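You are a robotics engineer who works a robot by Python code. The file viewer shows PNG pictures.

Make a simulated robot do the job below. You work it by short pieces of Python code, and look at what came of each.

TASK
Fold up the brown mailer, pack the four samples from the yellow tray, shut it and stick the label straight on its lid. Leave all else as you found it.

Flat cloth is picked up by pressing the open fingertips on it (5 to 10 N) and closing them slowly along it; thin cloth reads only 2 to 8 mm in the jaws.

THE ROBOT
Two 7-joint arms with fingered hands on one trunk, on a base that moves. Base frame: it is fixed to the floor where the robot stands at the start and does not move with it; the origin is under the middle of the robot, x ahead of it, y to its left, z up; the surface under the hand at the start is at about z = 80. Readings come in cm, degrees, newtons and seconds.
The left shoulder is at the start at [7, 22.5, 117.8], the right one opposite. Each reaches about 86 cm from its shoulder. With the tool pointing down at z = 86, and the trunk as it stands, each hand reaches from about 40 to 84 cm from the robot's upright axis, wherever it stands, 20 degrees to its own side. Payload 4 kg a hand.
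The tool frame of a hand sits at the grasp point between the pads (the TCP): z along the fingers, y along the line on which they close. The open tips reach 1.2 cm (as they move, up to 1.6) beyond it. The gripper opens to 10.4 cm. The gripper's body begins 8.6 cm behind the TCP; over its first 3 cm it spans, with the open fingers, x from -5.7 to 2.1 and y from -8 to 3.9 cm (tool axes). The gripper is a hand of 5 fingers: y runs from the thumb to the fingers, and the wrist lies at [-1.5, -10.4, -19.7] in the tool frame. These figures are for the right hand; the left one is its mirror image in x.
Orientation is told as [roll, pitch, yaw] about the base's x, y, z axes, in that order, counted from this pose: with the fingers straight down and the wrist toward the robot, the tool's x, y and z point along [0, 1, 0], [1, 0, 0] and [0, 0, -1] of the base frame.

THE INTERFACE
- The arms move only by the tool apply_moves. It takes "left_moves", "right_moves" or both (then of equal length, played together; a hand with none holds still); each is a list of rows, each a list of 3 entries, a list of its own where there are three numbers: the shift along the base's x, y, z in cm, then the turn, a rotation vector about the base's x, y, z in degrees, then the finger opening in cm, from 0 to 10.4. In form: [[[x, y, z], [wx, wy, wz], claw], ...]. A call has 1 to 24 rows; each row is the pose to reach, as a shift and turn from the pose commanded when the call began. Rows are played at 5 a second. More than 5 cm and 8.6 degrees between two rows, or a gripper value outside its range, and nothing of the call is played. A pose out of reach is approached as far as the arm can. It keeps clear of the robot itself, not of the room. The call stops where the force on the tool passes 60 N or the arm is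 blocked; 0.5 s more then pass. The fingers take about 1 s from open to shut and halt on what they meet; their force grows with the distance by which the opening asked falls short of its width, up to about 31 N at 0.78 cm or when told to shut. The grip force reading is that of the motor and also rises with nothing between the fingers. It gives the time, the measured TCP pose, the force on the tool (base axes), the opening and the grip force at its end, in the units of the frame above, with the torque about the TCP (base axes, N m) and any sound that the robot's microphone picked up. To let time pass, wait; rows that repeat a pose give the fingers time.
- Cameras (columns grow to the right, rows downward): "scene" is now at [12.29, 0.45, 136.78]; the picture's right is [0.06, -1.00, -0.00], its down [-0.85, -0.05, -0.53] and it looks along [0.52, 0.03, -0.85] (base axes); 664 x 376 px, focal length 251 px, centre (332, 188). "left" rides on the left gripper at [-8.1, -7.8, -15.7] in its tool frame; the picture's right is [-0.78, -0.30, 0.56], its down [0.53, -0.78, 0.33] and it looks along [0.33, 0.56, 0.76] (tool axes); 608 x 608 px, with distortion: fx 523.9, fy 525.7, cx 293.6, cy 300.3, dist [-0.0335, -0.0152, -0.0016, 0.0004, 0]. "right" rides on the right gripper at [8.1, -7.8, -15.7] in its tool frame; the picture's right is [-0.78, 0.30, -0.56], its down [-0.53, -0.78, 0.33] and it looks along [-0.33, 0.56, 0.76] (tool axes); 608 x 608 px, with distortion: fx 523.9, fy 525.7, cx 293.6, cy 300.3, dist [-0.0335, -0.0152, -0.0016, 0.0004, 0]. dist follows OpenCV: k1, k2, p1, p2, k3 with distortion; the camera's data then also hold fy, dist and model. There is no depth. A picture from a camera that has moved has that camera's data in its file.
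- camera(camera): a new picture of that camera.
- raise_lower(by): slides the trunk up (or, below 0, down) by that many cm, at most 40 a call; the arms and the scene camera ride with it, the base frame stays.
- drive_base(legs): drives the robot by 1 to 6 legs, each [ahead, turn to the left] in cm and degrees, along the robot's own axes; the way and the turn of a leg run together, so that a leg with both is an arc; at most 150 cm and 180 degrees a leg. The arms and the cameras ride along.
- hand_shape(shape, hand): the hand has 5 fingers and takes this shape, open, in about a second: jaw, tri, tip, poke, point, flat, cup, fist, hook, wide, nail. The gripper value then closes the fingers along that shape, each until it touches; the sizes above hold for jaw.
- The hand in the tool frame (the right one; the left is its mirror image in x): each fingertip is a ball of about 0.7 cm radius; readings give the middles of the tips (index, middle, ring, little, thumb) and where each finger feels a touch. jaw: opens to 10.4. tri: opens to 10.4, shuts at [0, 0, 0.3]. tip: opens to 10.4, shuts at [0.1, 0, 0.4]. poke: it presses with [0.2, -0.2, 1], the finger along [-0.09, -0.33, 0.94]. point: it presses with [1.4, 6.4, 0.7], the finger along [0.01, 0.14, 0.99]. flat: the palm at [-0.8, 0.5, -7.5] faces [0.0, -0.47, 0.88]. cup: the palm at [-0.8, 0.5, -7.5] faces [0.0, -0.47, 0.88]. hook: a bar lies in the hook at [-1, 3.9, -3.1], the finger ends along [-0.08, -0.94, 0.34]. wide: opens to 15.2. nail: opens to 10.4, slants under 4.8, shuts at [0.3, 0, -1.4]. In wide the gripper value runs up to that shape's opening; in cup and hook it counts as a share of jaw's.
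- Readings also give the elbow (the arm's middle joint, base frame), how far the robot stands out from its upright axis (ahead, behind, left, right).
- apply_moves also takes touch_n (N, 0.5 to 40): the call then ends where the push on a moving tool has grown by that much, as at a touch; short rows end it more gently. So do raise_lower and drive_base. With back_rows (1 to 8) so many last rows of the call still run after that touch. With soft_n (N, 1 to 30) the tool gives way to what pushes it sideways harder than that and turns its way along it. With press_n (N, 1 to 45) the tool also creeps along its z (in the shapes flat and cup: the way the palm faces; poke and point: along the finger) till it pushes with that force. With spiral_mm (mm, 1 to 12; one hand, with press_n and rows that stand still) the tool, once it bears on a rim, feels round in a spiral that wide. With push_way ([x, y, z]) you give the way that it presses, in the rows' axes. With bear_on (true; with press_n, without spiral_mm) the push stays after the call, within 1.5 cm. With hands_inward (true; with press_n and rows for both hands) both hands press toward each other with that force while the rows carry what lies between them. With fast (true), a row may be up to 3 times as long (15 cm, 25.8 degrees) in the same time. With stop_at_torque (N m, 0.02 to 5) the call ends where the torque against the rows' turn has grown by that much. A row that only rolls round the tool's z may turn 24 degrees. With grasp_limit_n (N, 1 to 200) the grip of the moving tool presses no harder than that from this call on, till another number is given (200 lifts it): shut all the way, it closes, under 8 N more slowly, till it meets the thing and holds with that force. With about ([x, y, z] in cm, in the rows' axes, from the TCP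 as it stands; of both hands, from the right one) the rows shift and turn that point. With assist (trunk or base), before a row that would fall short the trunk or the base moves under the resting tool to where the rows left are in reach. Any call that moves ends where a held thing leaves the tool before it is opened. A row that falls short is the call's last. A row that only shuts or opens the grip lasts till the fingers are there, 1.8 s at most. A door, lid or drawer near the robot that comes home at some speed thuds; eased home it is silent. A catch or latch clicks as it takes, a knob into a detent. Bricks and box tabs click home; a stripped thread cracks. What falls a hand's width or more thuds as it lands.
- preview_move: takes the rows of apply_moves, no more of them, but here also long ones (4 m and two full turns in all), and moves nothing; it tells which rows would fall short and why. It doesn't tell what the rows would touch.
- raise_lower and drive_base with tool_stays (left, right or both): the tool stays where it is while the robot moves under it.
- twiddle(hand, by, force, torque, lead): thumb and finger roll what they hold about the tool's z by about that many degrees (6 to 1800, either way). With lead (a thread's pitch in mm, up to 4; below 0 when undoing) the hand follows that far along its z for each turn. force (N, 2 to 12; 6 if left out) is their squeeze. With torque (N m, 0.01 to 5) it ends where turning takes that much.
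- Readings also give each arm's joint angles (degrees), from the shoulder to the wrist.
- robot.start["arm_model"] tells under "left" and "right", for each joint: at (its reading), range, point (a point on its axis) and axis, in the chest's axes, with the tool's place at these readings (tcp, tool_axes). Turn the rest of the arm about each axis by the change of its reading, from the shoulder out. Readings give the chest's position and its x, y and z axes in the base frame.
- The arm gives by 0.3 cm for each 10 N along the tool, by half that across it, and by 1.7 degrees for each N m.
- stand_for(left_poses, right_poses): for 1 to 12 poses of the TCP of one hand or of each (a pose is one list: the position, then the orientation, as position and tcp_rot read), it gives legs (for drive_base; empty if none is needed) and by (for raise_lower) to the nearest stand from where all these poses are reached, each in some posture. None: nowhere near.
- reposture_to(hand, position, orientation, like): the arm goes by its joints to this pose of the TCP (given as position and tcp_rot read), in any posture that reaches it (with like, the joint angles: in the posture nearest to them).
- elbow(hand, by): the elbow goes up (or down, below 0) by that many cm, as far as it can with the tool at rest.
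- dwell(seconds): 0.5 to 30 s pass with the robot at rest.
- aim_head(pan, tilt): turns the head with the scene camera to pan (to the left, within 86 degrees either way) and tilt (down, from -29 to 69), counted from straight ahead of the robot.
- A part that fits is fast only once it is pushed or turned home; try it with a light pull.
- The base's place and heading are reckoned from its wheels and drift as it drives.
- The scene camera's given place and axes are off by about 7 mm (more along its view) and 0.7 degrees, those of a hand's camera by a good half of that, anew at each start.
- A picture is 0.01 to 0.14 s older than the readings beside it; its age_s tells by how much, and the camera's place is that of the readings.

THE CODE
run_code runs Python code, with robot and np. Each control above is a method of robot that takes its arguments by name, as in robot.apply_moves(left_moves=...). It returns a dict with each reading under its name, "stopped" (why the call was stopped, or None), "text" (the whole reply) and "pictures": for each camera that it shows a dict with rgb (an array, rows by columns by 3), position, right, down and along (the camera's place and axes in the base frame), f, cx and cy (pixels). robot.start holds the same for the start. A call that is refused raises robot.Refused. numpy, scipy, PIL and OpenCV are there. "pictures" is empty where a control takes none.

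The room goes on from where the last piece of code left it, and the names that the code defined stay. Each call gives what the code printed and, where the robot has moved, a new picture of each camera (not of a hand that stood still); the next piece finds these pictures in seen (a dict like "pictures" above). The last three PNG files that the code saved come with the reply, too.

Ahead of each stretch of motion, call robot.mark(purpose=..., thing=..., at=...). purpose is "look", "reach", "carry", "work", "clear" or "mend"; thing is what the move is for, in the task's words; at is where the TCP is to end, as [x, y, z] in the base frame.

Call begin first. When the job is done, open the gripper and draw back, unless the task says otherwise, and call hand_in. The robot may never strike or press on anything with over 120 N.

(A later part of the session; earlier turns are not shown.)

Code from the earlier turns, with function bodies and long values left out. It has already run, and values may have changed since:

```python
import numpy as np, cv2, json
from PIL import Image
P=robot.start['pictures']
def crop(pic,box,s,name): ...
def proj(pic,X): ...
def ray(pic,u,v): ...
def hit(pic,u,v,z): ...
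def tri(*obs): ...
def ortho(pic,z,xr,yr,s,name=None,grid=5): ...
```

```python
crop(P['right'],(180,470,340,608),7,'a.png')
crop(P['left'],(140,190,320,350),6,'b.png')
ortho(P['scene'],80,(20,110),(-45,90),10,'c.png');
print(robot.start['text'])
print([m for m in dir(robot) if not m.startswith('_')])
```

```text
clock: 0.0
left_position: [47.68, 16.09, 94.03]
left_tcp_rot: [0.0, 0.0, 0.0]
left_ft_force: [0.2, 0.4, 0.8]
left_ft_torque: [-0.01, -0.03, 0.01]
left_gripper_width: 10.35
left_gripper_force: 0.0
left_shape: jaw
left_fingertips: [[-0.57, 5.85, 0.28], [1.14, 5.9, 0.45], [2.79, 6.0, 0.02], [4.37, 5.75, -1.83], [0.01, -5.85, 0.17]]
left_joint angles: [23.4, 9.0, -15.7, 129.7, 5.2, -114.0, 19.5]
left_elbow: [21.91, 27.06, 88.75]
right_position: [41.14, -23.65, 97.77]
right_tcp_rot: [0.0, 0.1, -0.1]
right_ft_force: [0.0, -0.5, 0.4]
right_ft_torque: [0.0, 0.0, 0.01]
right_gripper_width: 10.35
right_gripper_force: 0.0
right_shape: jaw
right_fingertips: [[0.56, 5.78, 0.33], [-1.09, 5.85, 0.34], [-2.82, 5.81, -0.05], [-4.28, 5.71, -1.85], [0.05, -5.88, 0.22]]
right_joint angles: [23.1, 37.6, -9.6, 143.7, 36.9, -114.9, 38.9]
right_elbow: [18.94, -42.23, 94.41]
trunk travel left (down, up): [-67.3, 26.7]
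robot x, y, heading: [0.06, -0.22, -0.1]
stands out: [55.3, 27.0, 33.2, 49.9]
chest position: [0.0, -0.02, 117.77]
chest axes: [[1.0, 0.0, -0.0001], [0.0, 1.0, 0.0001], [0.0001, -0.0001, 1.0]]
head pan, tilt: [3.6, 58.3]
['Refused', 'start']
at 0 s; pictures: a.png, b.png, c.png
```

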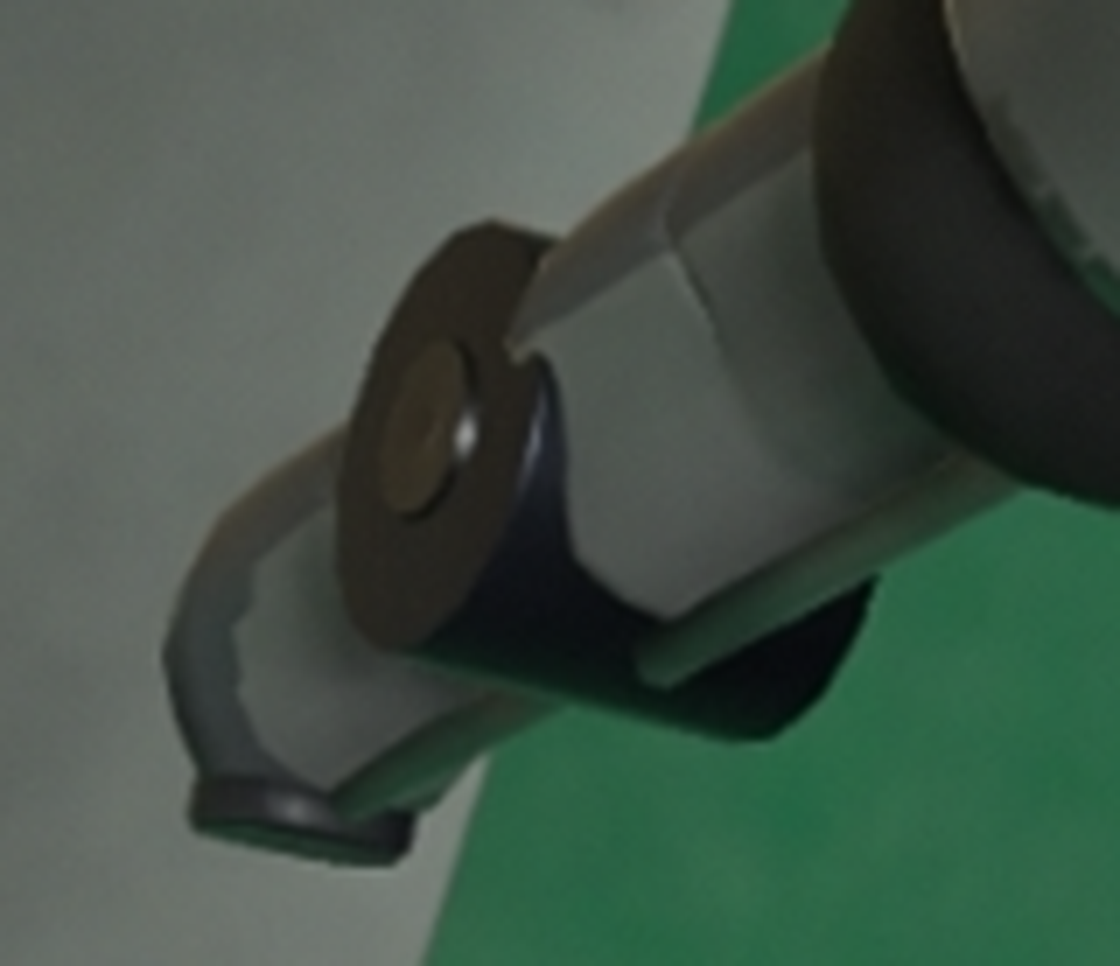

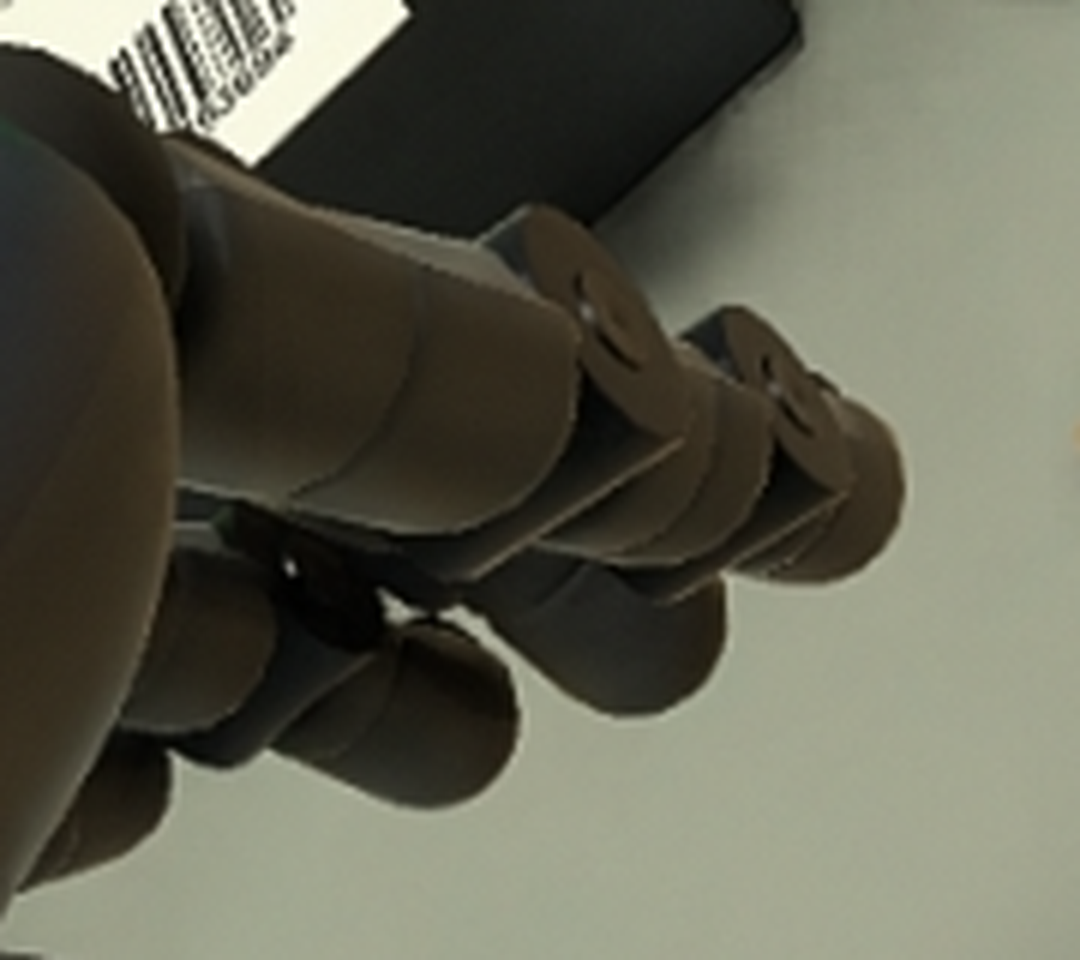

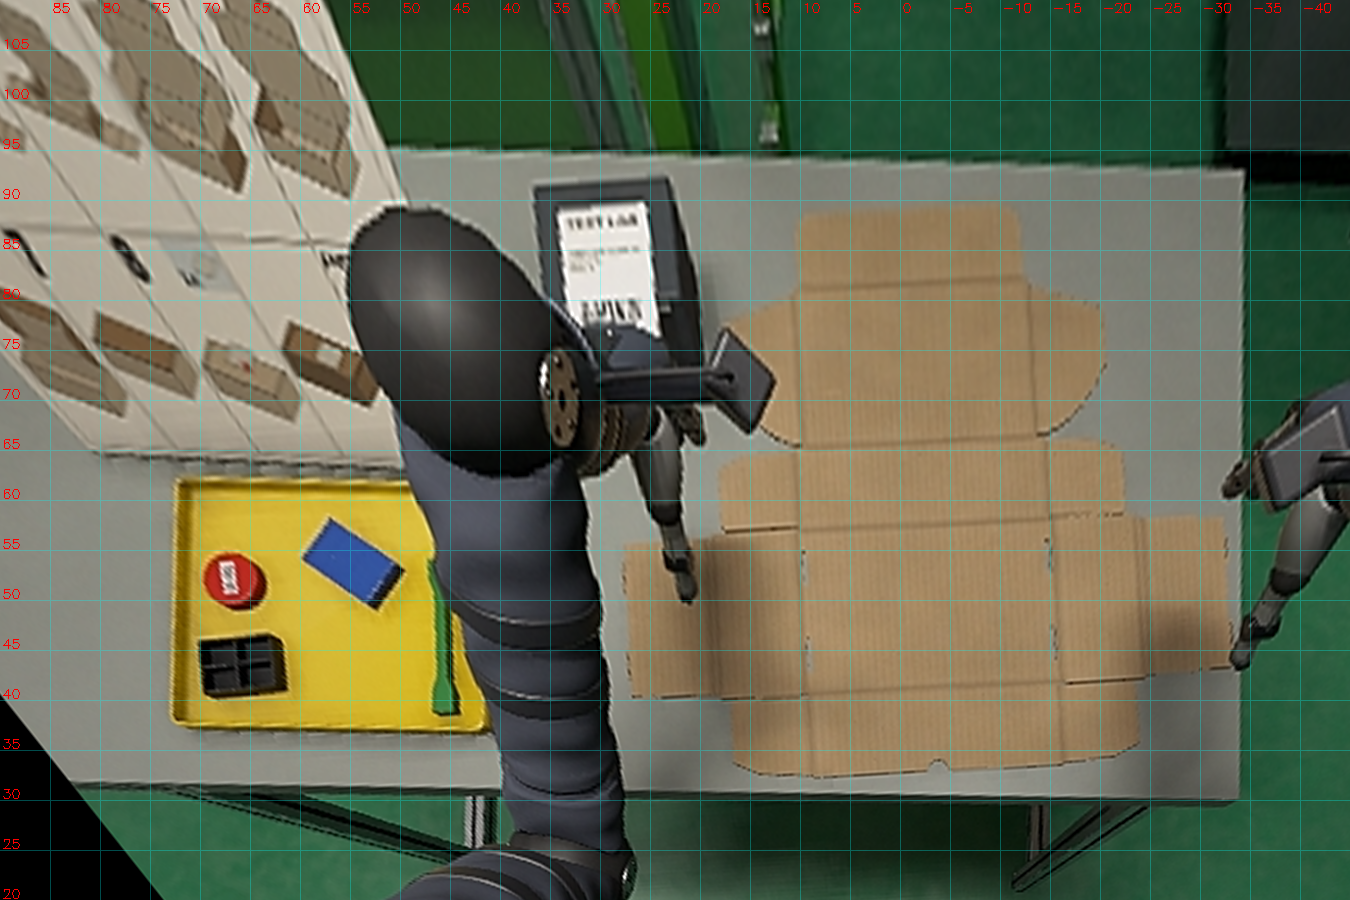

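```python
from scipy.spatial.transform import Rotation as Rot, Slerp
from scipy.optimize import least_squares
AM=robot.start['arm_model']
R0=np.array([[0,1,0],[1,0,0],[0,0,-1]],float).T
def RPY(r,p,y): return Rot.from_euler('xyz',[r,p,y],degrees=True).as_matrix()@R0
def toRPY(R): return Rot.from_matrix(R@R0.T).as_euler('xyz',degrees=True)
def rv(v): return Rot.from_rotvec(np.array(v,float),degrees=True).as_matrix()
def fk(h,q,full=False):
    m=AM[h]; R=np.eye(3); t=np.zeros(3); pts=[]
    for i in range(7):
        a=np.array(m['axis'][i]); a=a/np.linalg.norm(a); p=np.array(m['point'][i])
        pts.append(R@p+t)
        th=np.radians(q[i]-m['at'][i]); K=np.array([[0,-a[2],a[1]],[a[2],0,-a[0]],[-a[1],a[0],0]])
        Ri=np.eye(3)+np.sin(th)*K+(1-np.cos(th))*K@K
        t=R@(p-Ri@p)+t; R=R@Ri
    P_=R@np.array(m['tcp'])+t; Rt=R@np.array(m['tool_axes']).T
    return (P_,Rt,np.array(pts)) if full else (P_,Rt)
def ik(h,p,R,q0,chest,w=0.003):
    m=AM[h]; lo,hi=np.array(m['range']).T
    def f(q):
        P_,Rt=fk(h,q)
        return np.concatenate([P_+chest-p,20*Rot.from_matrix(Rt@R.T).as_rotvec(),w*(q-q0)])
    s=least_squares(f,np.clip(q0,lo+1.1,hi-1.1),bounds=(lo+1,hi-1))
    return s.x,np.linalg.norm(s.fun[:3]),np.degrees(np.linalg.norm(s.fun[3:6])/20)
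S=robot.start
for h in ('left','right'):
    P_,Rt,pts=fk(h,S[h+'_joint angles'],True); print(h,P_,pts.round(1))
    print(np.linalg.norm(pts[3]-pts[1]),np.linalg.norm(pts[5]-pts[3]), Rt.T@(pts[5]-P_), Rt.T@(pts[6]-P_))
# blank frame from hand cameras
Rr=P['right'];Ll=P['left']
pr={'sl_far_a':(432/3.5,150+175/3.5),'sl_far_b':(384/3.5,150+293/3.5),'corner_br':(505/3.5,150+108/3.5),'corner_fr':(125/3.5,150+782/3.5),
 'top_far':(830/3.5,150+315/3.5),'top_near':(570/3.5,150+980/3.5),'end_far':(1116/3.5,150+515/3.5),'end_near':(957/3.5,150+1112/3.5),'lidR':(700/4,423/4),'lidRfar':(927/4,43/4),'dustA':(1128/4,297/4),'dustB':(1070/4,435/4),'earA':(1003/4,715/4),'earB':(920/4,911/4)}
for k,(u,v) in pr.items(): print(k,hit(Rr,u-.5+.14,v-.5+.14,80.15).round(2))
pl={'corner_bl':(230+780/3.5,910/3.5),'lidL':(230+598/3.5,594/3.5),'lidLfar':(230+310/3.5,220/3.5),'dustA':(230+133/3.5,488/3.5),'dustB':(230+213/3.5,627/3.5),'earA':(230+314/3.5,918/3.5),'earB':(230+427/3.5,1131/3.5),'top_far':(230+402/3.5,1186/3.5)}
for k,(u,v) in pl.items(): print(k,hit(Ll,u-.36,v-.36,80.15).round(2))
```

```text
left [ 47.6460658   16.05500593 -23.74453237] [[  7.   15.5   0. ]
 [  7.   22.5   0. ]
 [ 10.9  24.1  -9. ]
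 [ 21.7  27.1 -29.2]
 [ 27.9  24.  -21.8]
 [ 37.2  17.6  -4. ]
 [ 40.5  17.6  -8.4]]
33.0712231212845 31.066583120687792 [  1.49999991 -10.436056   -19.722088  ] [  1.5       -7.126934 -15.331426]
right [ 41.08250463 -23.68688543 -19.98119435] [[  7.  -15.5   0. ]
 [  7.  -22.5   0. ]
 [ 10.1 -28.5  -7.2]
 [ 19.1 -42.4 -23.5]
 [ 24.1 -37.2 -16.3]
 [ 30.6 -25.2  -0.2]
 [ 33.9 -25.2  -4.6]]
33.06604447618904 31.06920306339456 [ -1.50092782 -10.446204   -19.73194   ] [ -1.50082   -7.137082 -15.341278]
sl_far_a [ 56.49 -14.78  80.15]
sl_far_b [ 53.45 -15.33  80.15]
corner_br [ 59.03 -15.21  80.15]
corner_fr [ 42.52 -16.33  80.15]
top_far [ 59.56 -23.7   80.15]
top_near [ 43.13 -24.89  80.15]
end_far [ 59.62 -32.48  80.15]
end_near [ 44.44 -33.54  80.15]
lidR [ 67.42 -13.77  80.15]
lidRfar [ 83.04 -12.66  80.15]
dustA [ 80.44 -20.16  80.15]
dustB [ 74.77 -20.61  80.15]
earA [ 66.   -22.35  80.15]
earB [ 60.16 -22.72  80.15]
corner_bl [57.15  9.65 80.15]
lidL [65.7   9.36 80.15]
lidLfar [81.6  10.32 80.15]
dustA [77.89 17.58 80.15]
dustB [72.   17.16 80.15]
earA [63.1  17.77 80.15]
earB [57.26 17.4  80.15]
top_far [56.53 18.32 80.15]
at 0 s; pictures: none, as the robot has not moved
```

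```python
def tool2base(S,h,pt):
    return np.array(S[h+'_position'])+RPY(*S[h+'_tcp_rot'])@np.array(pt,float)
def drawpts(pic,pts,box,s,name,rad=None,segs=None):
    im=np.array(Image.fromarray(pic['rgb']).crop(box).resize((int((box[2]-box[0])*s),int((box[3]-box[1])*s)),Image.LANCZOS))
    cv=lambda p: tuple(((proj(pic,p)[0]+.5-np.array(box[:2]))*s).astype(int).tolist())
    for p in pts:
        c=cv(p); cv2.circle(im,c,3,(255,0,0),-1)
        if rad:
            d=(np.array(p)-pic['position'])@pic['along']; cv2.circle(im,c,int(rad*pic['f']/d*s),(255,0,0),1)
    for a,b in (segs or []): cv2.line(im,cv(a),cv(b),(0,255,255),1)
    Image.fromarray(im).save(name)
t=np.array(S['right_fingertips'][4])
c=tool2base(S,'right',t)
drawpts(P['right'],[c],(180,470,340,608),7,'a.png',0.7,[(c,tool2base(S,'right',t+d)) for d in ([1,0,0],[0,-0.7,0],[0,0,-3])])
t=np.array(S['left_fingertips'][4])
c=tool2base(S,'left',t)
drawpts(P['left'],[c],(270,470,430,608),7,'b.png',0.7,[(c,tool2base(S,'left',t+d)) for d in ([1,0,0],[0,-0.7,0],[0,0,-3])])
drawpts(P['right'],[tool2base(S,'right',t) for t in S['right_fingertips']],(280,190,480,360),6,'c.png',0.7)
```

```text
at 0 s; pictures: a.png, b.png, c.png
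```

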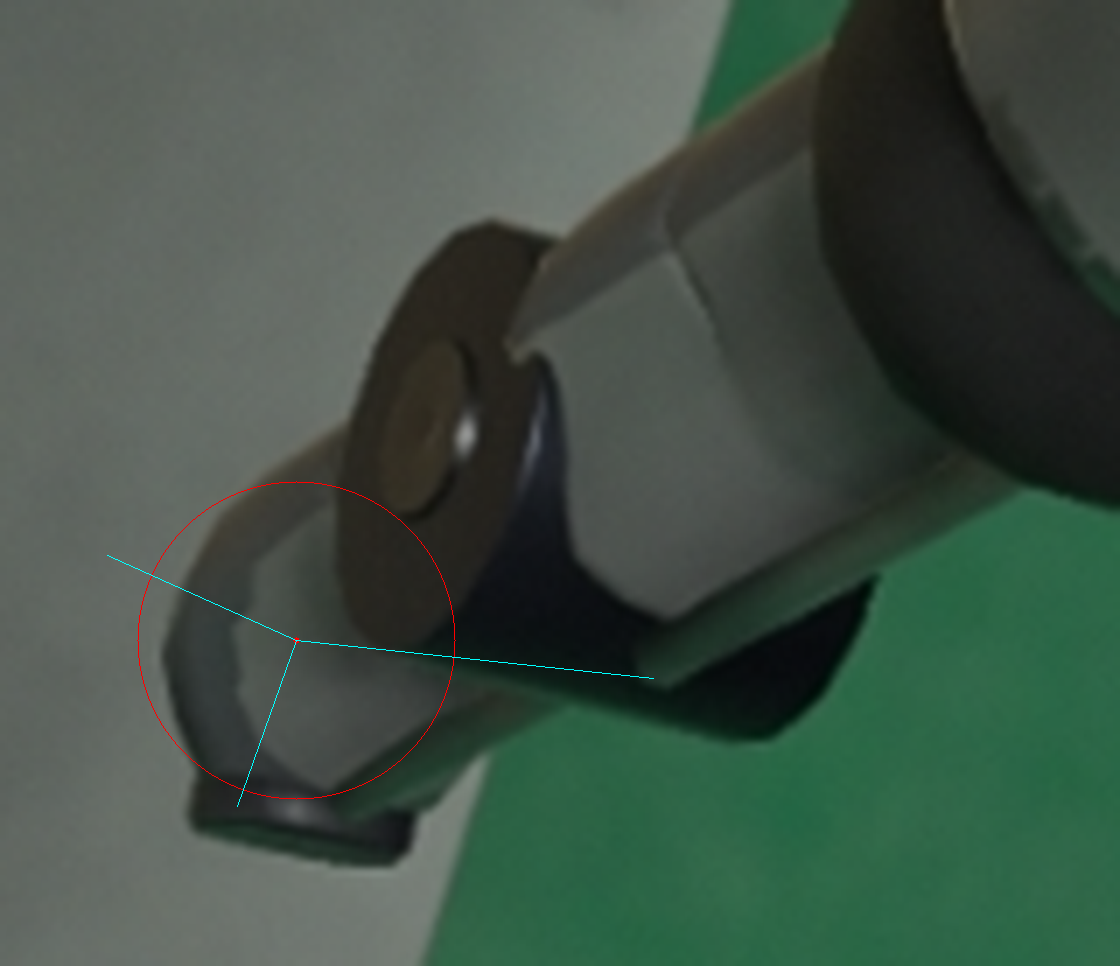

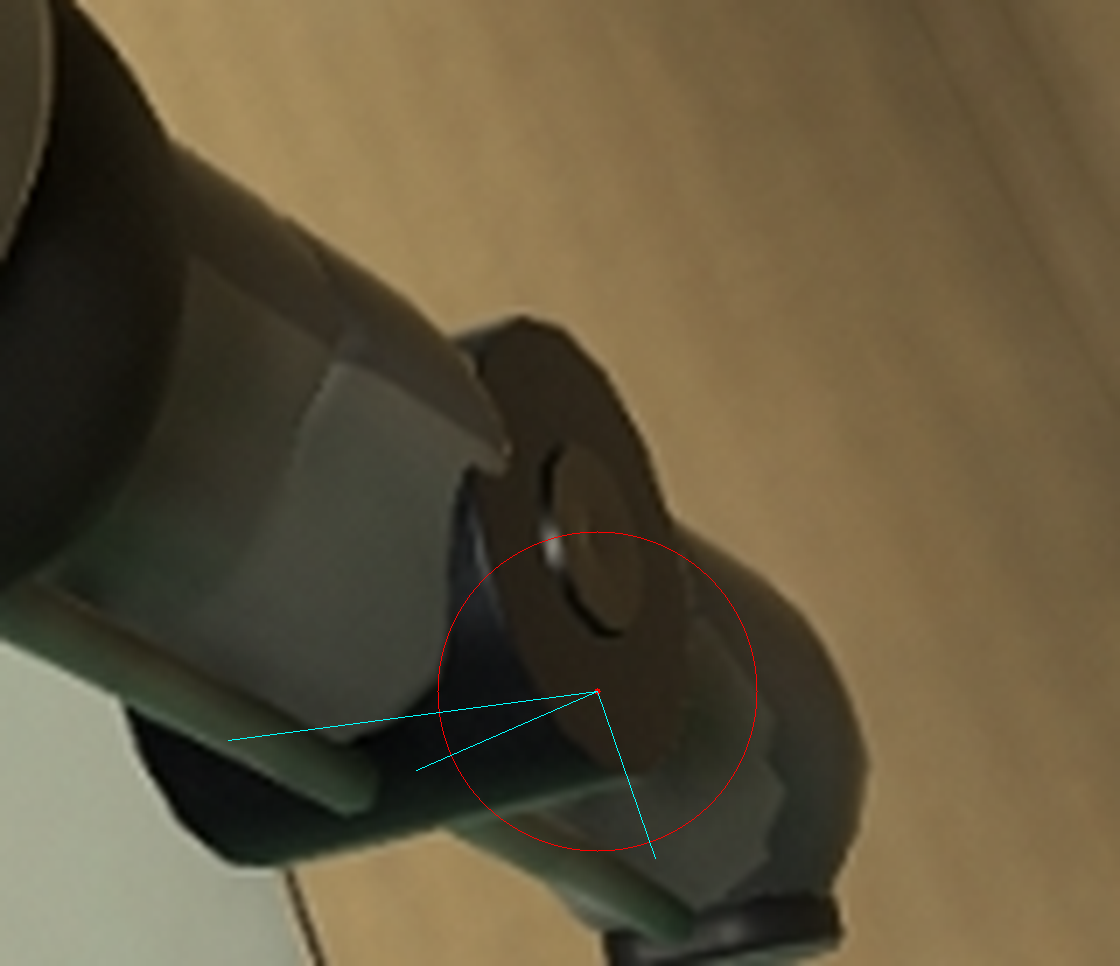

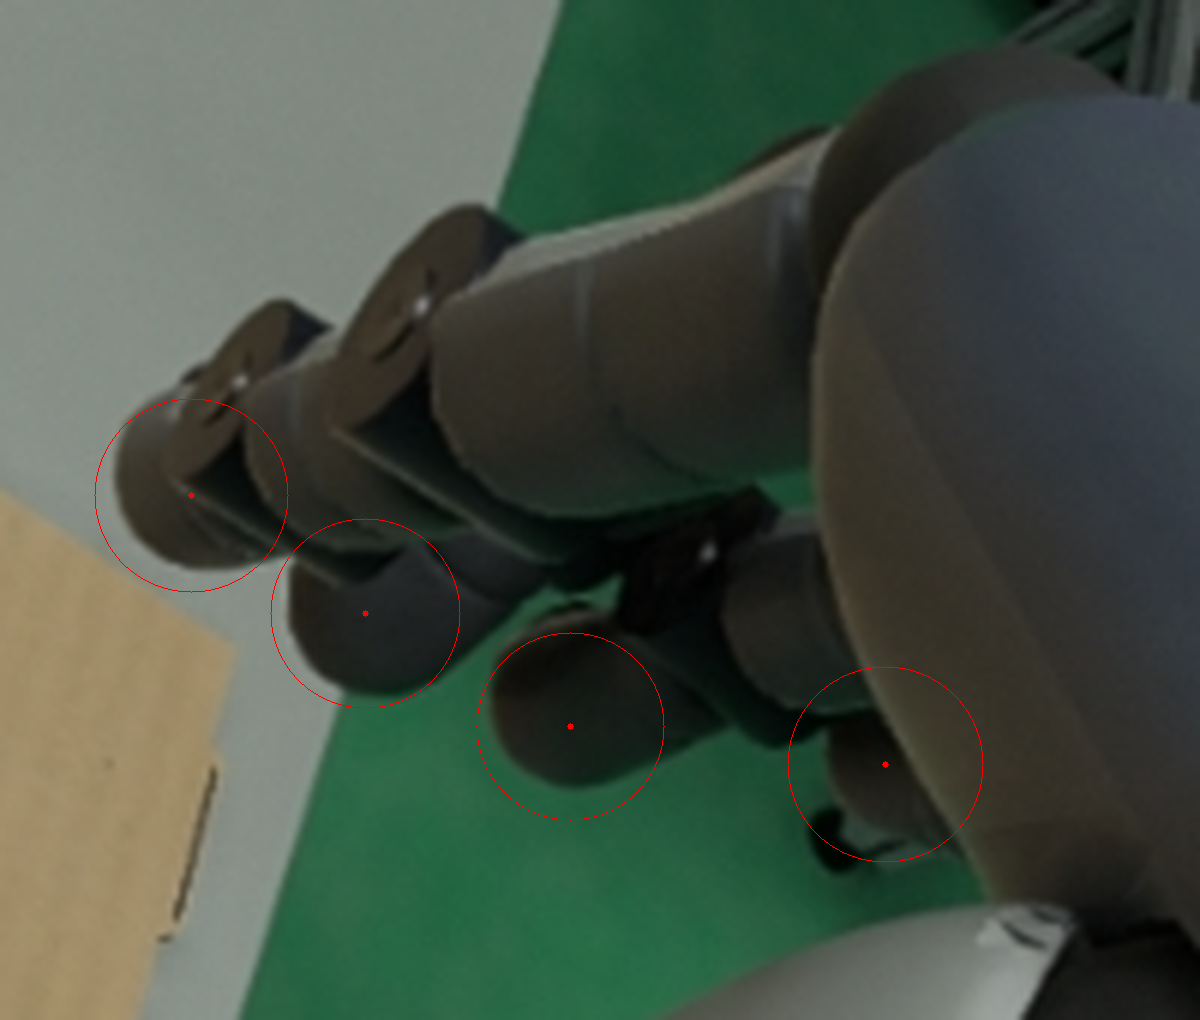

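```python
BC=np.array([50.0,-3.3,80.0]); BA=3.8
def BR(): return rv([0,0,BA])
def B(u,v,w=0): return BC+BR()@np.array([u,v,w],float)
def toB(p): return (np.array(p)-BC)@BR()
def ORI(yaw,tilt=0,roll=0):
    # box-relative: yaw = heading of tool y; tilt>0: fingers point forward along that heading; roll about heading
    return BR()@rv([0,0,yaw])@rv([roll,0,0])@rv([0,-tilt,0])@R0
def bestik(h,p,R,chest,n=6,q0=None):
    rng=np.random.default_rng(0); best=None; lo,hi=np.array(AM[h]['range']).T
    q0=np.array(S[h+'_joint angles']) if q0 is None else q0
    for i in range(n):
        q,ep,er=ik(h,p,R,q0+(rng.normal(0,25,7) if i else 0),chest)
        mg=min((q-lo).min(),(hi-q).min())
        sc=ep+er*0.3-min(mg,15)*0.01
        if best is None or sc<best[0]: best=(sc,q,ep,er,mg)
    return best[1:]
TH=np.array([0,-2.7,0.0])
poses={'R1':('right',B(20,-17.5,.8),ORI(55,50),TH),'R1b':('right',B(24,-11,.8),ORI(65,55),TH),
'R3':('right',B(-17.6,-7,.8),ORI(0,20),TH),'R3b':('right',B(-17.6,-7,.8),ORI(30,20),TH),'R3c':('right',B(-17.6,-7,.8),ORI(30,45),TH),
'R4':('right',B(0,-31,.8),ORI(90,30),TH),'L4':('left',B(0,31,.8),ORI(-90,30),TH),
'Lh':('left',B(0,3,.2),ORI(-15,40),np.array([-.2,-.2,1])),'Lh2':('left',B(3,5,.2),ORI(-80,5),np.array([-.2,-.2,1]))}
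for dx,dz in [(0,0),(0,-8),(-8,0),(-8,-8),(0,8)]:
    print('base',dx,dz)
    for k,(h,pt,R,off) in poses.items():
        ch=np.array([dx,0,117.8+dz]); q,ep,er,mg=bestik(h,pt-R@off,R,ch,3)
        print('  ',k,q.round(0),round(ep,1),round(er,1),round(mg),(fk(h,q,True)[2][3]+ch).round(0))
```

```text
base 0 0
   R1 [ 58.  17. -50.   9. -28.  69.  64.] 0.2 0.6 7 [ 35. -31. 102.]
   R1b [ 60.  10. -50.   7. -29.  68.  62.] 2.8 8.5 5 [ 36. -27. 103.]
   R3 [ -6.  37. -53. 140. -32. -75.  60.] 0.0 0.0 4 [  5. -41.  90.]
   R3b [ -8.  49. -41. 139.  -2. -46.  37.] 0.0 0.0 5 [  5. -47.  95.]
   R3c [-37.  34. -18. 131.   6.  -2.   8.] 0.0 0.0 13 [ -8. -40.  94.]
   R4 [  38.   28.    6.   47.   83. -114. -101.] 0.0 0.0 1 [ 26. -38.  96.]
   L4 [  22.   14.   22.   77.   75. -114.  -85.] 0.0 0.0 1 [21. 31. 89.]
   Lh [  4.  15. -50. 110. -48. -48.  62.] 0.0 0.0 34 [10. 30. 86.]
   Lh2 [ 27.   2. -17.  88.  44. -88. -51.] 0.0 0.0 25 [24. 23. 89.]
base 0 -8
   R1 [ 48.   8.  20.  42.  77. -78. -89.] 0.0 0.0 31 [ 33. -28.  89.]
   R1b [ 66.  11. -51.   8. -29.  72.  69.] 1.3 3.9 6 [ 37. -27.  98.]
   R3 [  46.   35.  -95.  143.  -16. -110.   86.] 3.4 5.7 1 [ 27. -40.  90.]
   R3b [  5.  55. -39. 143.  19. -48.  34.] 3.0 5.5 1 [ 10. -49.  90.]
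   R3c [-37.  35. -13. 143.  15. -13.   3.] 0.6 1.5 1 [ -8. -41.  87.]
   R4 [  38.   33.    1.   59.   95. -114.  -87.] 0.0 0.0 1 [ 26. -41.  89.]
   L4 [  24.   19.   18.   87.   85. -114.  -71.] 0.0 0.0 1 [21. 34. 82.]
   Lh [  9.  15. -49. 122. -37. -59.  49.] 0.0 0.0 22 [13. 29. 78.]
   Lh2 [ 33.   0. -15.  95.  45. -98. -43.] 0.0 0.0 17 [27. 22. 83.]
base -8 0
   R1 [ 62.  13. -50.   7. -29.  58.  64.] 3.7 10.3 5 [ 28. -29. 104.]
   R1b [ 63.   8. -51.   7. -27.  56.  63.] 6.6 18.1 5 [ 29. -26. 104.]
   R3 [  4.  33. -47. 131. -20. -72.  55.] 0.0 0.0 13 [  2. -39.  89.]
   R3b [  5.  44. -40. 129.  14. -46.  27.] 0.0 0.0 15 [  3. -45.  93.]
   R3c [-17.  38. -26. 123. -14.  -8.  39.] 0.0 0.0 21 [ -7. -42.  92.]
   R4 [  63.   24.   21.    8.   48. -107. -120.] 1.2 3.8 6 [ 27. -37. 106.]
   L4 [  38.   14.   21.   54.   64. -111.  -95.] 0.0 0.0 4 [20. 31. 94.]
   Lh [ 11.   9. -42.  98. -41. -40.  56.] 0.0 0.0 32 [ 7. 27. 86.]
   Lh2 [ 40.  -4. -11.  65.  42. -85. -61.] 0.0 0.0 19 [22. 20. 94.]
base -8 -8
   R1 [  68.   10.   36.    7.   61.  -67. -107.] 2.1 6.1 5 [ 29. -29.  99.]
   R1b [ 69.   9. -52.   7. -29.  60.  69.] 5.0 14.2 5 [ 30. -26.  99.]
   R3 [ 14.  32. -45. 141. -11. -87.  50.] 0.0 0.0 3 [  7. -39.  82.]
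   R3b [ 10.  43. -33. 138.  24. -61.  25.] 0.0 0.0 6 [  5. -44.  86.]
   R3c [-11.  47. -27. 136. -10. -22.  43.] 0.0 0.0 8 [ -4. -46.  87.]
   R4 [  69.   26.   -4.   10.   73. -112. -111.] 0.1 0.4 3 [ 27. -37. 101.]
   L4 [  40.   16.   17.   65.   73. -114.  -81.] 0.0 0.0 1 [21. 32. 87.]
   Lh [ 16.  10. -43. 109. -29. -52.  45.] 0.0 0.0 33 [10. 27. 79.]
   Lh2 [ 44.  -5.  -9.  72.  41. -95. -54.] 0.0 0.0 18 [23. 20. 88.]
base 0 8
   R1 [ 53.  14. -48.   7. -27.  65.  56.] 2.2 6.4 5 [ 34. -29. 107.]
   R1b [ 55.   9. -49.   7. -27.  63.  55.] 4.9 14.0 5 [ 35. -26. 108.]
   R3 [-10.  36. -53. 126. -40. -63.  70.] 0.0 0.0 18 [  3. -41.  98.]
   R3b [-11.  45. -44. 126. -11. -33.  40.] 0.0 0.0 18 [  4. -45. 102.]
   R3c [-33.  31. -23. 114.   6.  10.   5.] 0.0 0.0 30 [ -7. -39. 101.]
   R4 [  46.   26.    1.   19.   75. -108. -122.] 0.0 0.1 7 [ 30. -37. 107.]
   L4 [  22.   12.   24.   64.   66. -110. -101.] 0.0 0.0 5 [21. 30. 97.]
   Lh [  6.  16. -55.  96. -62. -44.  83.] 0.0 0.0 39 [11. 30. 94.]
   Lh2 [ 23.   1. -17.  78.  44. -79. -60.] 0.0 0.0 24 [22. 23. 96.]
at 0 s; pictures: none, as the robot has not moved
```

```python
def toolplane(S,h,pic,u,v,x):
    R=RPY(*S[h+'_tcp_rot']); p=np.array(S[h+'_position'])
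    o=R.T@(pic['position']-p); d=R.T@ray(pic,u,v); t=(x-o[0])/d[0]; return (o+t*d).round(2)
for n,(u,v,x) in {'tip':(225,563,0),'IPcap':(241,531,0.95),'IPc':(256,545,0),'MCP':(335,498,0),'meta':(400,440,0),'CMC':(470,400,0),'nailc':(223,589,0),'nailA':(208,586,0.45),'nailB':(238,591,-0.45),
  'itip':(315,270,.56),'iDIP':(319,254,1.35),'iPIP':(350,241,1.6),'iMCP':(440,222,1)}.items():
    print(n,toolplane(S,'right',P['right'],u,v,x))
def orthoB(pic,w,ur,vr,s,name=None,grid=2):
    q=dict(pic); Rb=BR()
    q['position']=toB(pic['position'])
    for k in ('right','down','along'): q[k]=pic[k]@Rb
    return ortho(q,w,ur,vr,s,name,grid)
orthoB(P['right'],0.15,(-18,36),(-33,-5),24,'a.png');
orthoB(P['scene'],0.15,(-22,42),(-34,34),18,'b.png');
```

```text
tip [ 0.   -5.92  0.06]
IPcap [ 0.95 -5.29 -2.11]
IPc [-0.   -5.33 -1.45]
MCP [ 0.   -4.08 -4.66]
meta [-0.   -2.75 -6.66]
CMC [ 0.   -2.09 -8.65]
nailc [-0.   -6.64 -0.38]
nailA [ 0.45 -6.71 -0.29]
nailB [-0.45 -6.54 -0.47]
itip [0.56 5.76 0.06]
iDIP [ 1.35  5.23 -1.47]
iPIP [ 1.6   4.23 -4.03]
iMCP [ 1.    3.32 -7.69]
at 0 s; pictures: a.png, b.png
```

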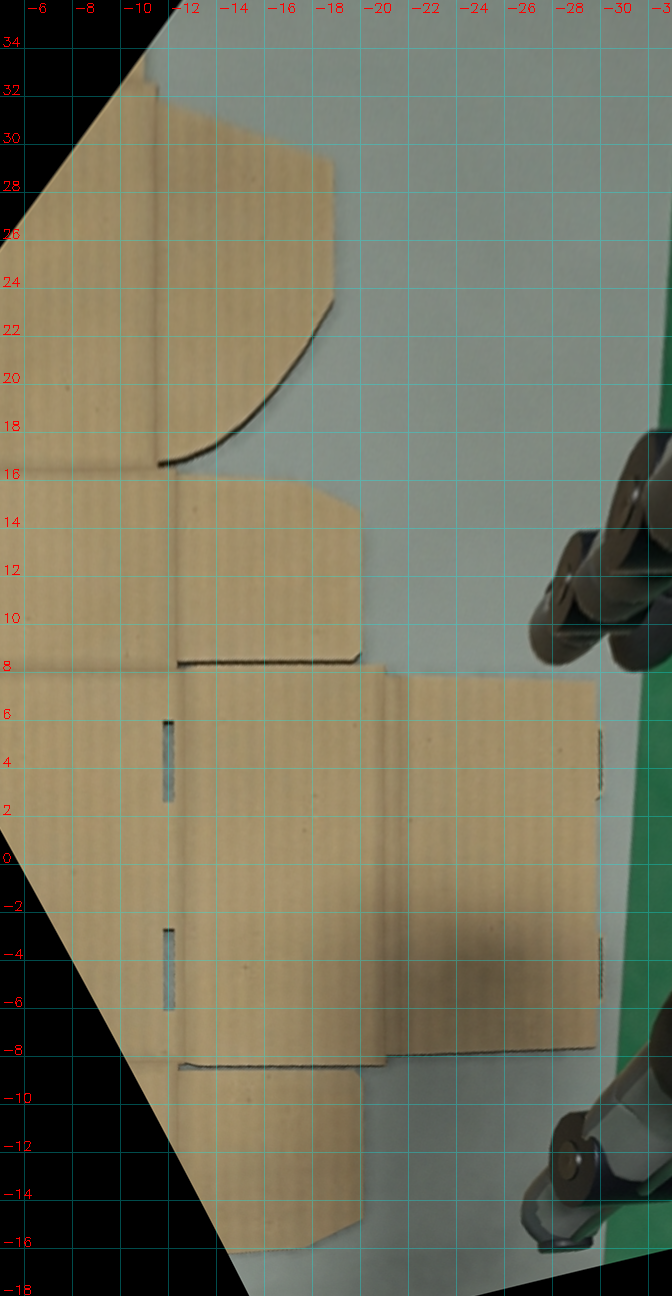

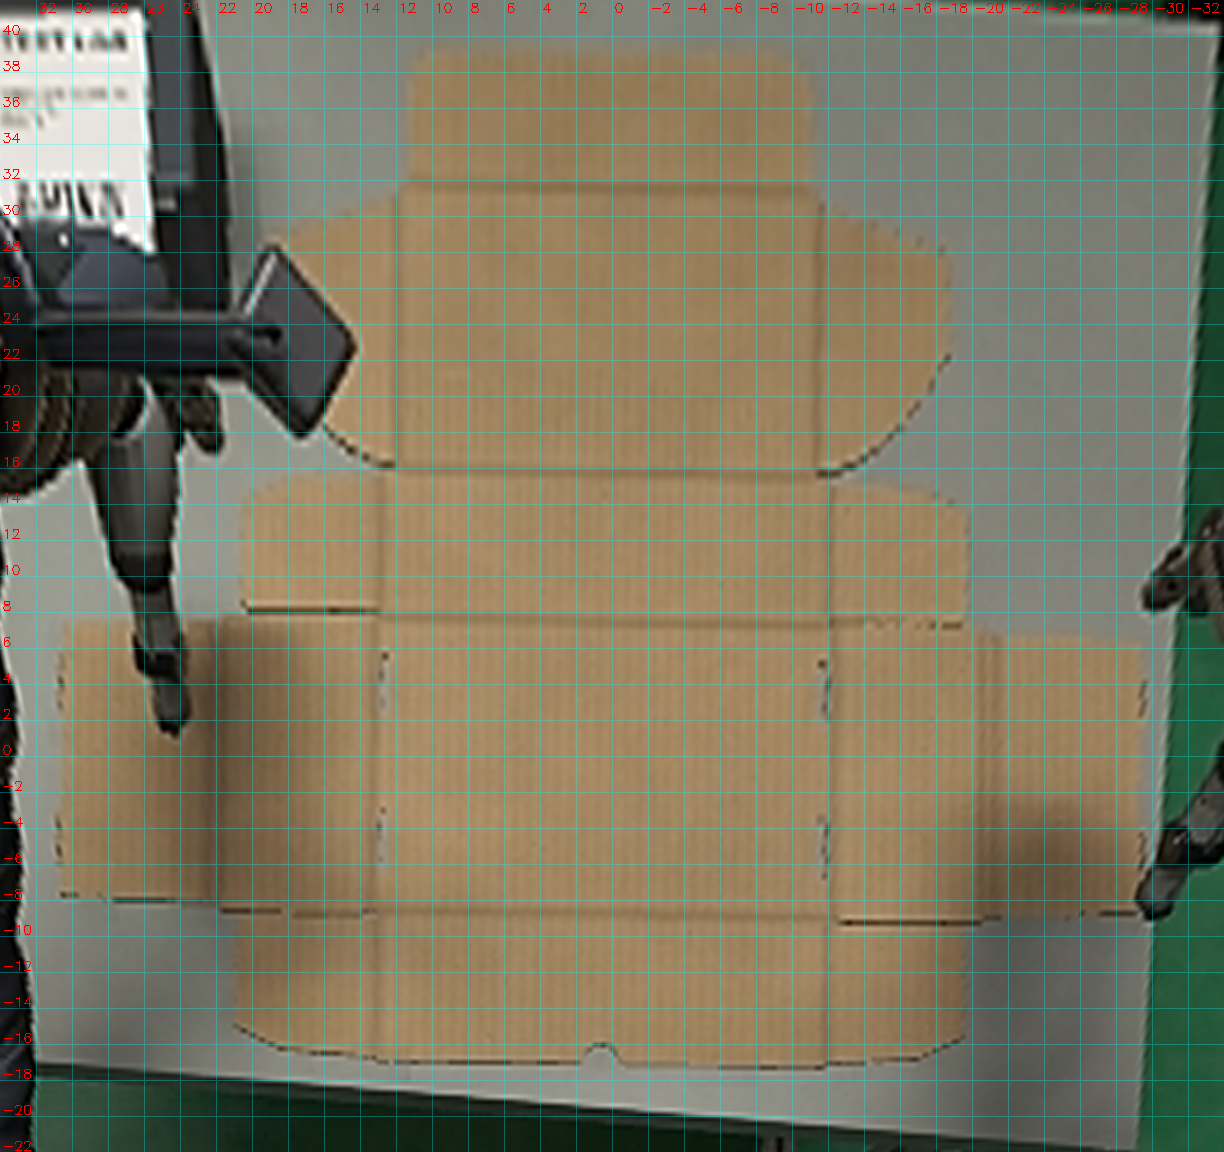

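```python
BC=B(-0.08,0,0)
def hingeV(r,th,n=0,u0=8.25,sg=1):
    # point on a wall hinged at u0 (sg=+1 back, -1 front); r along panel, n toward the outer face; returns (u,w)
    t=np.radians(th); return u0+sg*(r*np.cos(t)+n*np.sin(t)), 0.1+r*np.sin(t)-n*np.cos(t)
def simpath(h,poses,chest,q0=None,show=True):
    q=np.array(S[h+'_joint angles'],float) if q0 is None else q0; lo,hi=np.array(AM[h]['range']).T
    for p,R in poses:
        q,ep,er=ik(h,p,R,q,chest)
        pts=fk(h,q,True)[2]+chest; cam=p+R@np.array([8.1 if h=='right' else -8.1,-7.8,-15.7])
        if show: print(q.round(0),'err %.1f %.1f'%(ep,er),'elb',pts[3].round(0),'wr',toB(pts[5]).round(0),'cam',toB(cam).round(0))
    return q
def ORB(yaw,tilt,rho): return BR()@rv([0,-rho,0])@BR().T@ORI(yaw,tilt)
key=[(B(17.8,-16.3,5),ORI(20,20),-2.5),(B(17.8,-16.3,.8),ORI(45,45),-2.5),(B(20,-14,.8),ORI(50,48),-3)]
for th,yaw,tilt,rho in [(15,60,52,5),(30,70,55,15),(50,80,60,28),(70,85,62,45),(90,88,65,62),(110,90,65,78),(125,90,65,90)]:
    u,w=hingeV(11.5,th,1.5); key.append((B(u,-13,w),ORB(yaw,tilt,rho),-5))
for dz in (0,-6):
    print(dz); simpath('right',[(p-R@np.array([0,o,0]),R) for p,R,o in key],np.array([0,0,117.8+dz]))
def mkrows(p0,Rc,poses):
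    return [[(p-p0).round(3).tolist(),Rot.from_matrix(R@Rc.T).as_rotvec(degrees=True).round(3).tolist(),float(g)] for p,R,g in poses]
r=robot.preview_move(right_moves=mkrows(np.array(S['right_position']),RPY(*S['right_tcp_rot']),[(p-R@np.array([0,o,0]),R,4) for p,R,o in key]))
print(r['text'])
```

```text
0
[ 37.  20. -23.  78.  38. -50.  -9.] err 0.0 0.0 elb [ 27. -33.  94.] wr [  5. -23.  21.] cam [  5. -12.  18.]
[ 34.   9.   7.  54.  85. -60. -87.] err 0.0 0.0 elb [ 27. -28.  92.] wr [  5. -31.   9.] cam [  2. -21.   8.]
[ 43.   7.   8.  38.  88. -64. -97.] err 0.0 0.0 elb [ 31. -27.  95.] wr [  9. -30.   8.] cam [  4. -20.   8.]
[  53.    8.   10.   19.   92.  -76. -112.] err 0.0 0.0 elb [ 34. -27. 100.] wr [ 11. -30.   9.] cam [  5. -21.   8.]
[  60.   10.   10.    7.   93.  -89. -126.] err 0.3 0.8 elb [ 36. -28. 103.] wr [ 12. -31.  10.] cam [  5. -24.   8.]
[  62.   11.    9.    7.   93. -103. -137.] err 0.2 0.8 elb [ 36. -29. 104.] wr [ 12. -33.  12.] cam [  5. -26.   8.]
[  48.    9.   11.   37.   97. -111. -136.] err 0.0 0.0 elb [ 32. -28.  98.] wr [ 10. -33.  13.] cam [  3. -27.   7.]
[  39.   12.    5.   53.  106. -114. -146.] err 0.0 0.0 elb [ 29. -30.  94.] wr [  7. -33.  14.] cam [  2. -28.   6.]
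[  29.   15.    4.   68.  107. -114. -158.] err 0.0 0.0 elb [ 24. -31.  91.] wr [  3. -33.  14.] cam [  0. -28.   4.]
[  23.   15.    5.   74.  106. -114. -171.] err 0.0 0.0 elb [ 21. -31.  89.] wr [ -1. -33.  12.] cam [ -1. -28.   2.]
-6
[ 41.  21. -21.  83.  38. -58.  -6.] err 0.0 0.0 elb [ 29. -34.  89.] wr [  5. -23.  21.] cam [  5. -12.  18.]
[ 34.  11.   5.  65.  82. -60. -74.] err 0.0 0.0 elb [ 27. -29.  86.] wr [  5. -31.   9.] cam [  2. -21.   8.]
[ 41.   9.   5.  52.  86. -64. -83.] err 0.0 0.0 elb [ 30. -28.  88.] wr [  9. -30.   8.] cam [  4. -20.   8.]
[ 47.   8.   7.  42.  92. -74. -95.] err 0.0 0.0 elb [ 32. -27.  91.] wr [ 11. -30.   9.] cam [  5. -21.   8.]
[  52.    9.    8.   34.   96.  -87. -108.] err 0.0 0.0 elb [ 34. -28.  93.] wr [ 12. -32.  10.] cam [  5. -24.   8.]
[  54.   10.    8.   33.  100. -101. -118.] err 0.0 0.0 elb [ 35. -28.  94.] wr [ 13. -33.  12.] cam [  5. -26.   8.]
[  47.   10.    9.   49.  103. -108. -124.] err 0.0 0.0 elb [ 32. -28.  91.] wr [ 10. -33.  13.] cam [  3. -27.   7.]
[  40.   10.    9.   62.  106. -114. -134.] err 0.0 0.0 elb [ 29. -29.  88.] wr [  7. -33.  14.] cam [  2. -28.   6.]
[  31.   13.    7.   76.  109. -114. -146.] err 0.0 0.0 elb [ 25. -30.  86.] wr [  3. -33.  14.] cam [  0. -28.   4.]
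[  25.   15.    7.   82.  109. -114. -159.] err 0.0 0.0 elb [ 22. -31.  84.] wr [ -1. -33.  12.] cam [ -1. -28.   2.]
right hand would fall short: row 5, 6 (row 5: the arm is stretched; short by 1.5 cm and 7.0 degrees; another posture of the arm reaches the last pose; with assist the robot looks for a place from which the rows are in reach)
right fingertips at the last pose, as now bent (base frame): [[43.7, -12.0, 89.8], [43.6, -11.9, 91.5], [43.5, -12.2, 93.2], [43.0, -14.1, 94.7], [54.5, -16.3, 90.4]]
at 0 s; pictures: scene
```

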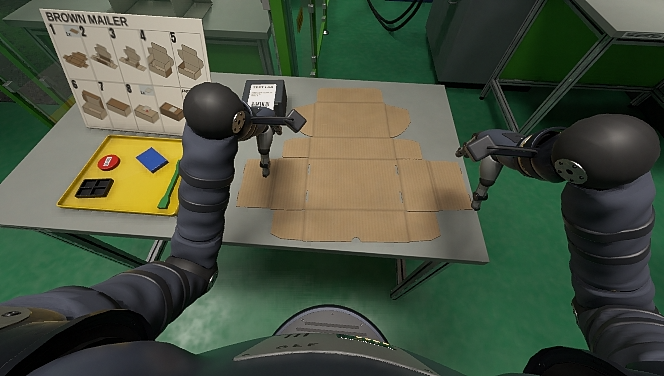

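```python
from scipy.interpolate import PchipInterpolator
from scipy.spatial.transform import RotationSpline
LAST=S; CMD={}
def meas(h,r=None):
    r=r or LAST; return np.array(r[h+'_position'],float),RPY(*r[h+'_tcp_rot'])
GR={'left':10.4,'right':10.4}
def cur(h): return CMD.get(h) or meas(h)
def tips(h,r=None):
    r=r or LAST; return np.array([tool2base(r,h,t) for t in r[h+'_fingertips']])
def rep(r,hs=('left','right'),tp=True):
    print('t',r['clock'],'stopped:',r['stopped'],'| chest',r['chest position'])
    for h in hs:
        print(' ',h,'tcpB',toB(r[h+'_position']).round(2),'rot',r[h+'_tcp_rot'],'F',r[h+'_ft_force'],'T',r[h+'_ft_torque'],'w',r[h+'_gripper_width'],r[h+'_gripper_force'],'q',r[h+'_joint angles'],'elb',r[h+'_elbow'])
        if tp: print('     tipsB',toB(tips(h,r)).round(2).tolist())
    known=('clock','left_position','left_tcp','left_ft','left_gripper','left_shape','left_fingertips','left_joint','left_elbow','right_position','right_tcp','right_ft','right_gripper','right_shape','right_fingertips','right_joint','right_elbow','trunk travel','robot x','stands out','chest','head pan')
    for l in r['text'].split('\n'):
        if not l.startswith(known): print('  >',l)
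def dense(h,keys,N=300):
    p0,Rc=cur(h); K=[(p0,Rc,GR[h])]+[(np.array(p,float),R,GR[h] if g is None else g) for p,R,g in keys]
    d=[max(np.linalg.norm(K[i+1][0]-K[i][0])/4.5,np.degrees(Rot.from_matrix(K[i+1][1]@K[i][1].T).magnitude())/8,abs(K[i+1][2]-K[i][2])/4,0.02) for i in range(len(K)-1)]
    t=np.concatenate([[0],np.cumsum(d)]); ts=np.linspace(0,t[-1],N)
    ps=PchipInterpolator(t,np.array([k[0] for k in K]))(ts); gs=np.interp(ts,t,[k[2] for k in K])
    Rs=Slerp(t,Rot.from_matrix(np.array([k[1] for k in K])))(ts)
    return ps,Rs,gs
def plan(keys,step=4.0,dth=7.5,n=None,ease=True):
    D={h:dense(h,k) for h,k in keys.items()}; C={}
    for h,(ps,Rs,gs) in D.items():
        c=np.maximum.reduce([np.linalg.norm(np.diff(ps,axis=0),axis=1)/step,np.degrees((Rs[1:]*Rs[:-1].inv()).magnitude())/dth,np.abs(np.diff(gs))/3])+1e-6
        C[h]=np.concatenate([[0],np.cumsum(c)])
    tot=max(c[-1] for c in C.values())
    if n is None: n=int(np.ceil(tot-1e-3))+(1 if ease and tot>2 else 0)
    n=max(n,1); wt=np.ones(n)
    if ease and n>3 and n-1>=tot-1e-2: wt[0]=wt[-1]=0.5
    fr=np.cumsum(wt)/wt.sum(); out={}
    for h,(ps,Rs,gs) in D.items():
        idx=np.interp(fr*C[h][-1],C[h],np.arange(len(ps))); o=[]
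        sl=Slerp(np.arange(len(ps)),Rs)
        for x in idx:
            x=min(x,len(ps)-1); i=min(int(x),len(ps)-2); f=x-i
            o.append((ps[i]*(1-f)+ps[i+1]*f,sl(x).as_matrix(),float(np.clip(gs[i]*(1-f)+gs[i+1]*f,0,15.2))))
        out[h]=o
    return out
LOG=[]
def play(pl,quiet=False,**kw):
    global LAST
    n=len(next(iter(pl.values())))
    for a in range(0,n,24):
        args={h+'_moves':mkrows(*cur(h),o[a:a+24]) for h,o in pl.items()}
        r=robot.apply_moves(**args,**kw); LAST=r; LOG.append(r)
        for h,o in pl.items():
            e=o[a:a+24][-1]; GR[h]=e[2]
            short=np.linalg.norm(meas(h)[0]-e[0])>1.0
            if r['stopped'] or short or any(k in kw for k in ('press_n','soft_n')): CMD.pop(h,None)
            else: CMD[h]=(e[0],e[1])
        if r['stopped']: break
    if not quiet: rep(r,tuple(pl))
    return r
def prev(pl):
    n=len(next(iter(pl.values()))); ix=np.unique(np.linspace(0,n-1,min(n,24)).round().astype(int))
    r=robot.preview_move(**{h+'_moves':mkrows(*cur(h),[o[i] for i in ix]) for h,o in pl.items()})
    print(n,'rows;',' | '.join(l for l in r['text'].split('\n') if 'fingertips at' not in l)); return r
def shape(h,s):
    global LAST
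    r=robot.hand_shape(shape=s,hand=h); LAST=r; GR[h]=15.2 if s=='wide' else 10.4
    print(h,s,r[h+'_fingertips'],r[h+'_gripper_width']); return r
def mark(p,t,at): robot.mark(purpose=p,thing=t,at=[round(float(x),1) for x in at])
mark('reach','brown mailer',B(-1,1.5,1))
shape('left','poke'); shape('right','nail');
```

```text
left poke [[-0.14, 0.67, 0.49], [0.92, -0.33, -4.1], [2.51, -0.64, -4.88], [3.92, -0.89, -5.72], [-1.3, 0.1, -3.71]] 0.02
right nail [[-0.03, 5.77, 0.16], [-0.87, -0.34, -4.18], [-2.53, -0.67, -5.29], [-3.7, -0.86, -5.5], [0.05, -5.88, 0.22]] 9.84
at 2 s; pictures: scene, right, left
```

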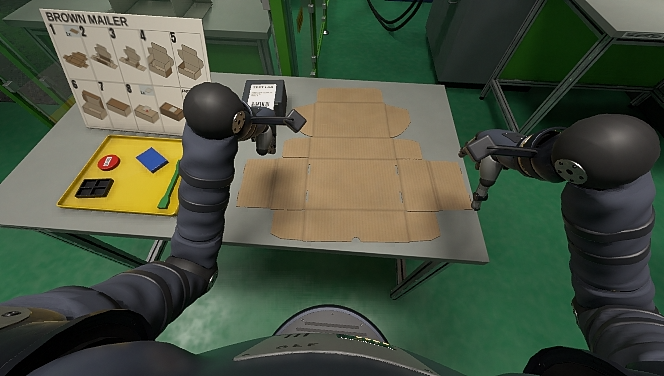

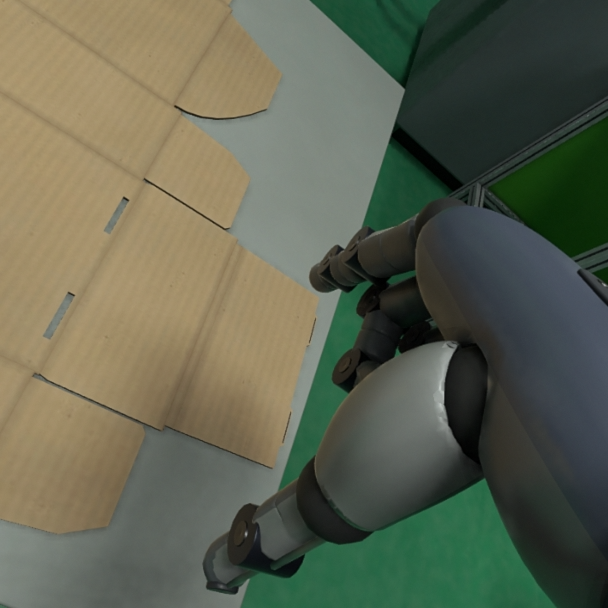

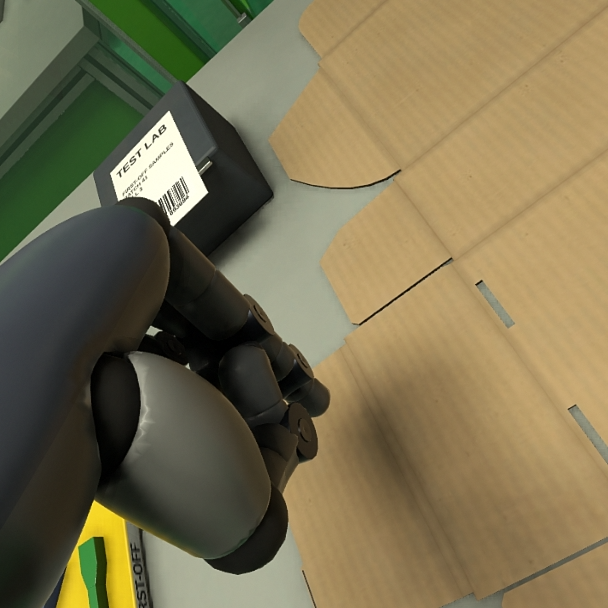

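```python
PKL=np.array([-0.2,0.2,0.4])
RL=ORI(-15,35); RR=ORI(45,30)
thumb=np.array([0.1,-2.5,-0.3])
keys={'left':[(B(-1.5,6,8)-RL@PKL,ORI(-12,28),None),(B(-1,1.5,2.6)-RL@PKL,RL,None)],
      'right':[(B(16.8,-17.3,4.5)-RR@thumb,RR,3.5)]}
pl=plan(keys); prev(pl)
mark('reach','brown mailer',keys['right'][-1][0])
r=play(pl); print(r['right_fingertips'],r['left_fingertips'])
```

```text
9 rows; every row is in reach
t 5.5 stopped: None | chest [0.0, -0.01, 117.73]
  left tcpB [-1.24  1.89  2.79] rot [0.1, -34.7, -11.3] F [0.1, 1.1, 0.5] T [-0.02, -0.03, 0.02] w 0.02 0.0 q [5.2, 12.0, -49.9, 114.0, -39.2, -55.2, 51.6] elb [11.19, 27.76, 85.47]
     tipsB [[-0.97, 1.67, 2.56], [-3.94, 3.54, 6.46], [-4.18, 5.25, 6.95], [-4.3, 6.55, 7.46], [-3.84, 1.97, 5.96]]
  right tcpB [ 18.34 -16.08   5.45] rot [0.0, -30.2, 49.1] F [0.0, 0.0, -0.4] T [-0.02, 0.01, 0.03] w 3.48 0.0 q [38.1, 24.8, -20.2, 65.3, 84.8, -51.4, -59.4] elb [27.09, -35.88, 95.17]
     tipsB [[19.2, -14.86, 7.91], [17.07, -18.64, 9.35], [17.72, -20.28, 9.83], [18.18, -21.37, 10.38], [16.22, -17.95, 5.45]]
  > left joints allow a turn about the tool's z of: [260.0, -30.0]
  > right joints allow a turn about the tool's z of: [200.0, -50.0]
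[[0.25, 2.51, -1.39], [-0.9, -0.39, -4.74], [-2.51, -0.76, -5.51], [-3.61, -0.87, -6.21], [0.19, -2.44, -1.42]] [[-0.14, 0.13, 0.37], [0.9, -0.41, -4.75], [2.48, -0.69, -5.53], [3.71, -0.77, -6.21], [-0.6, -0.28, -4.05]]
at 6 s; pictures: scene, right, left
```

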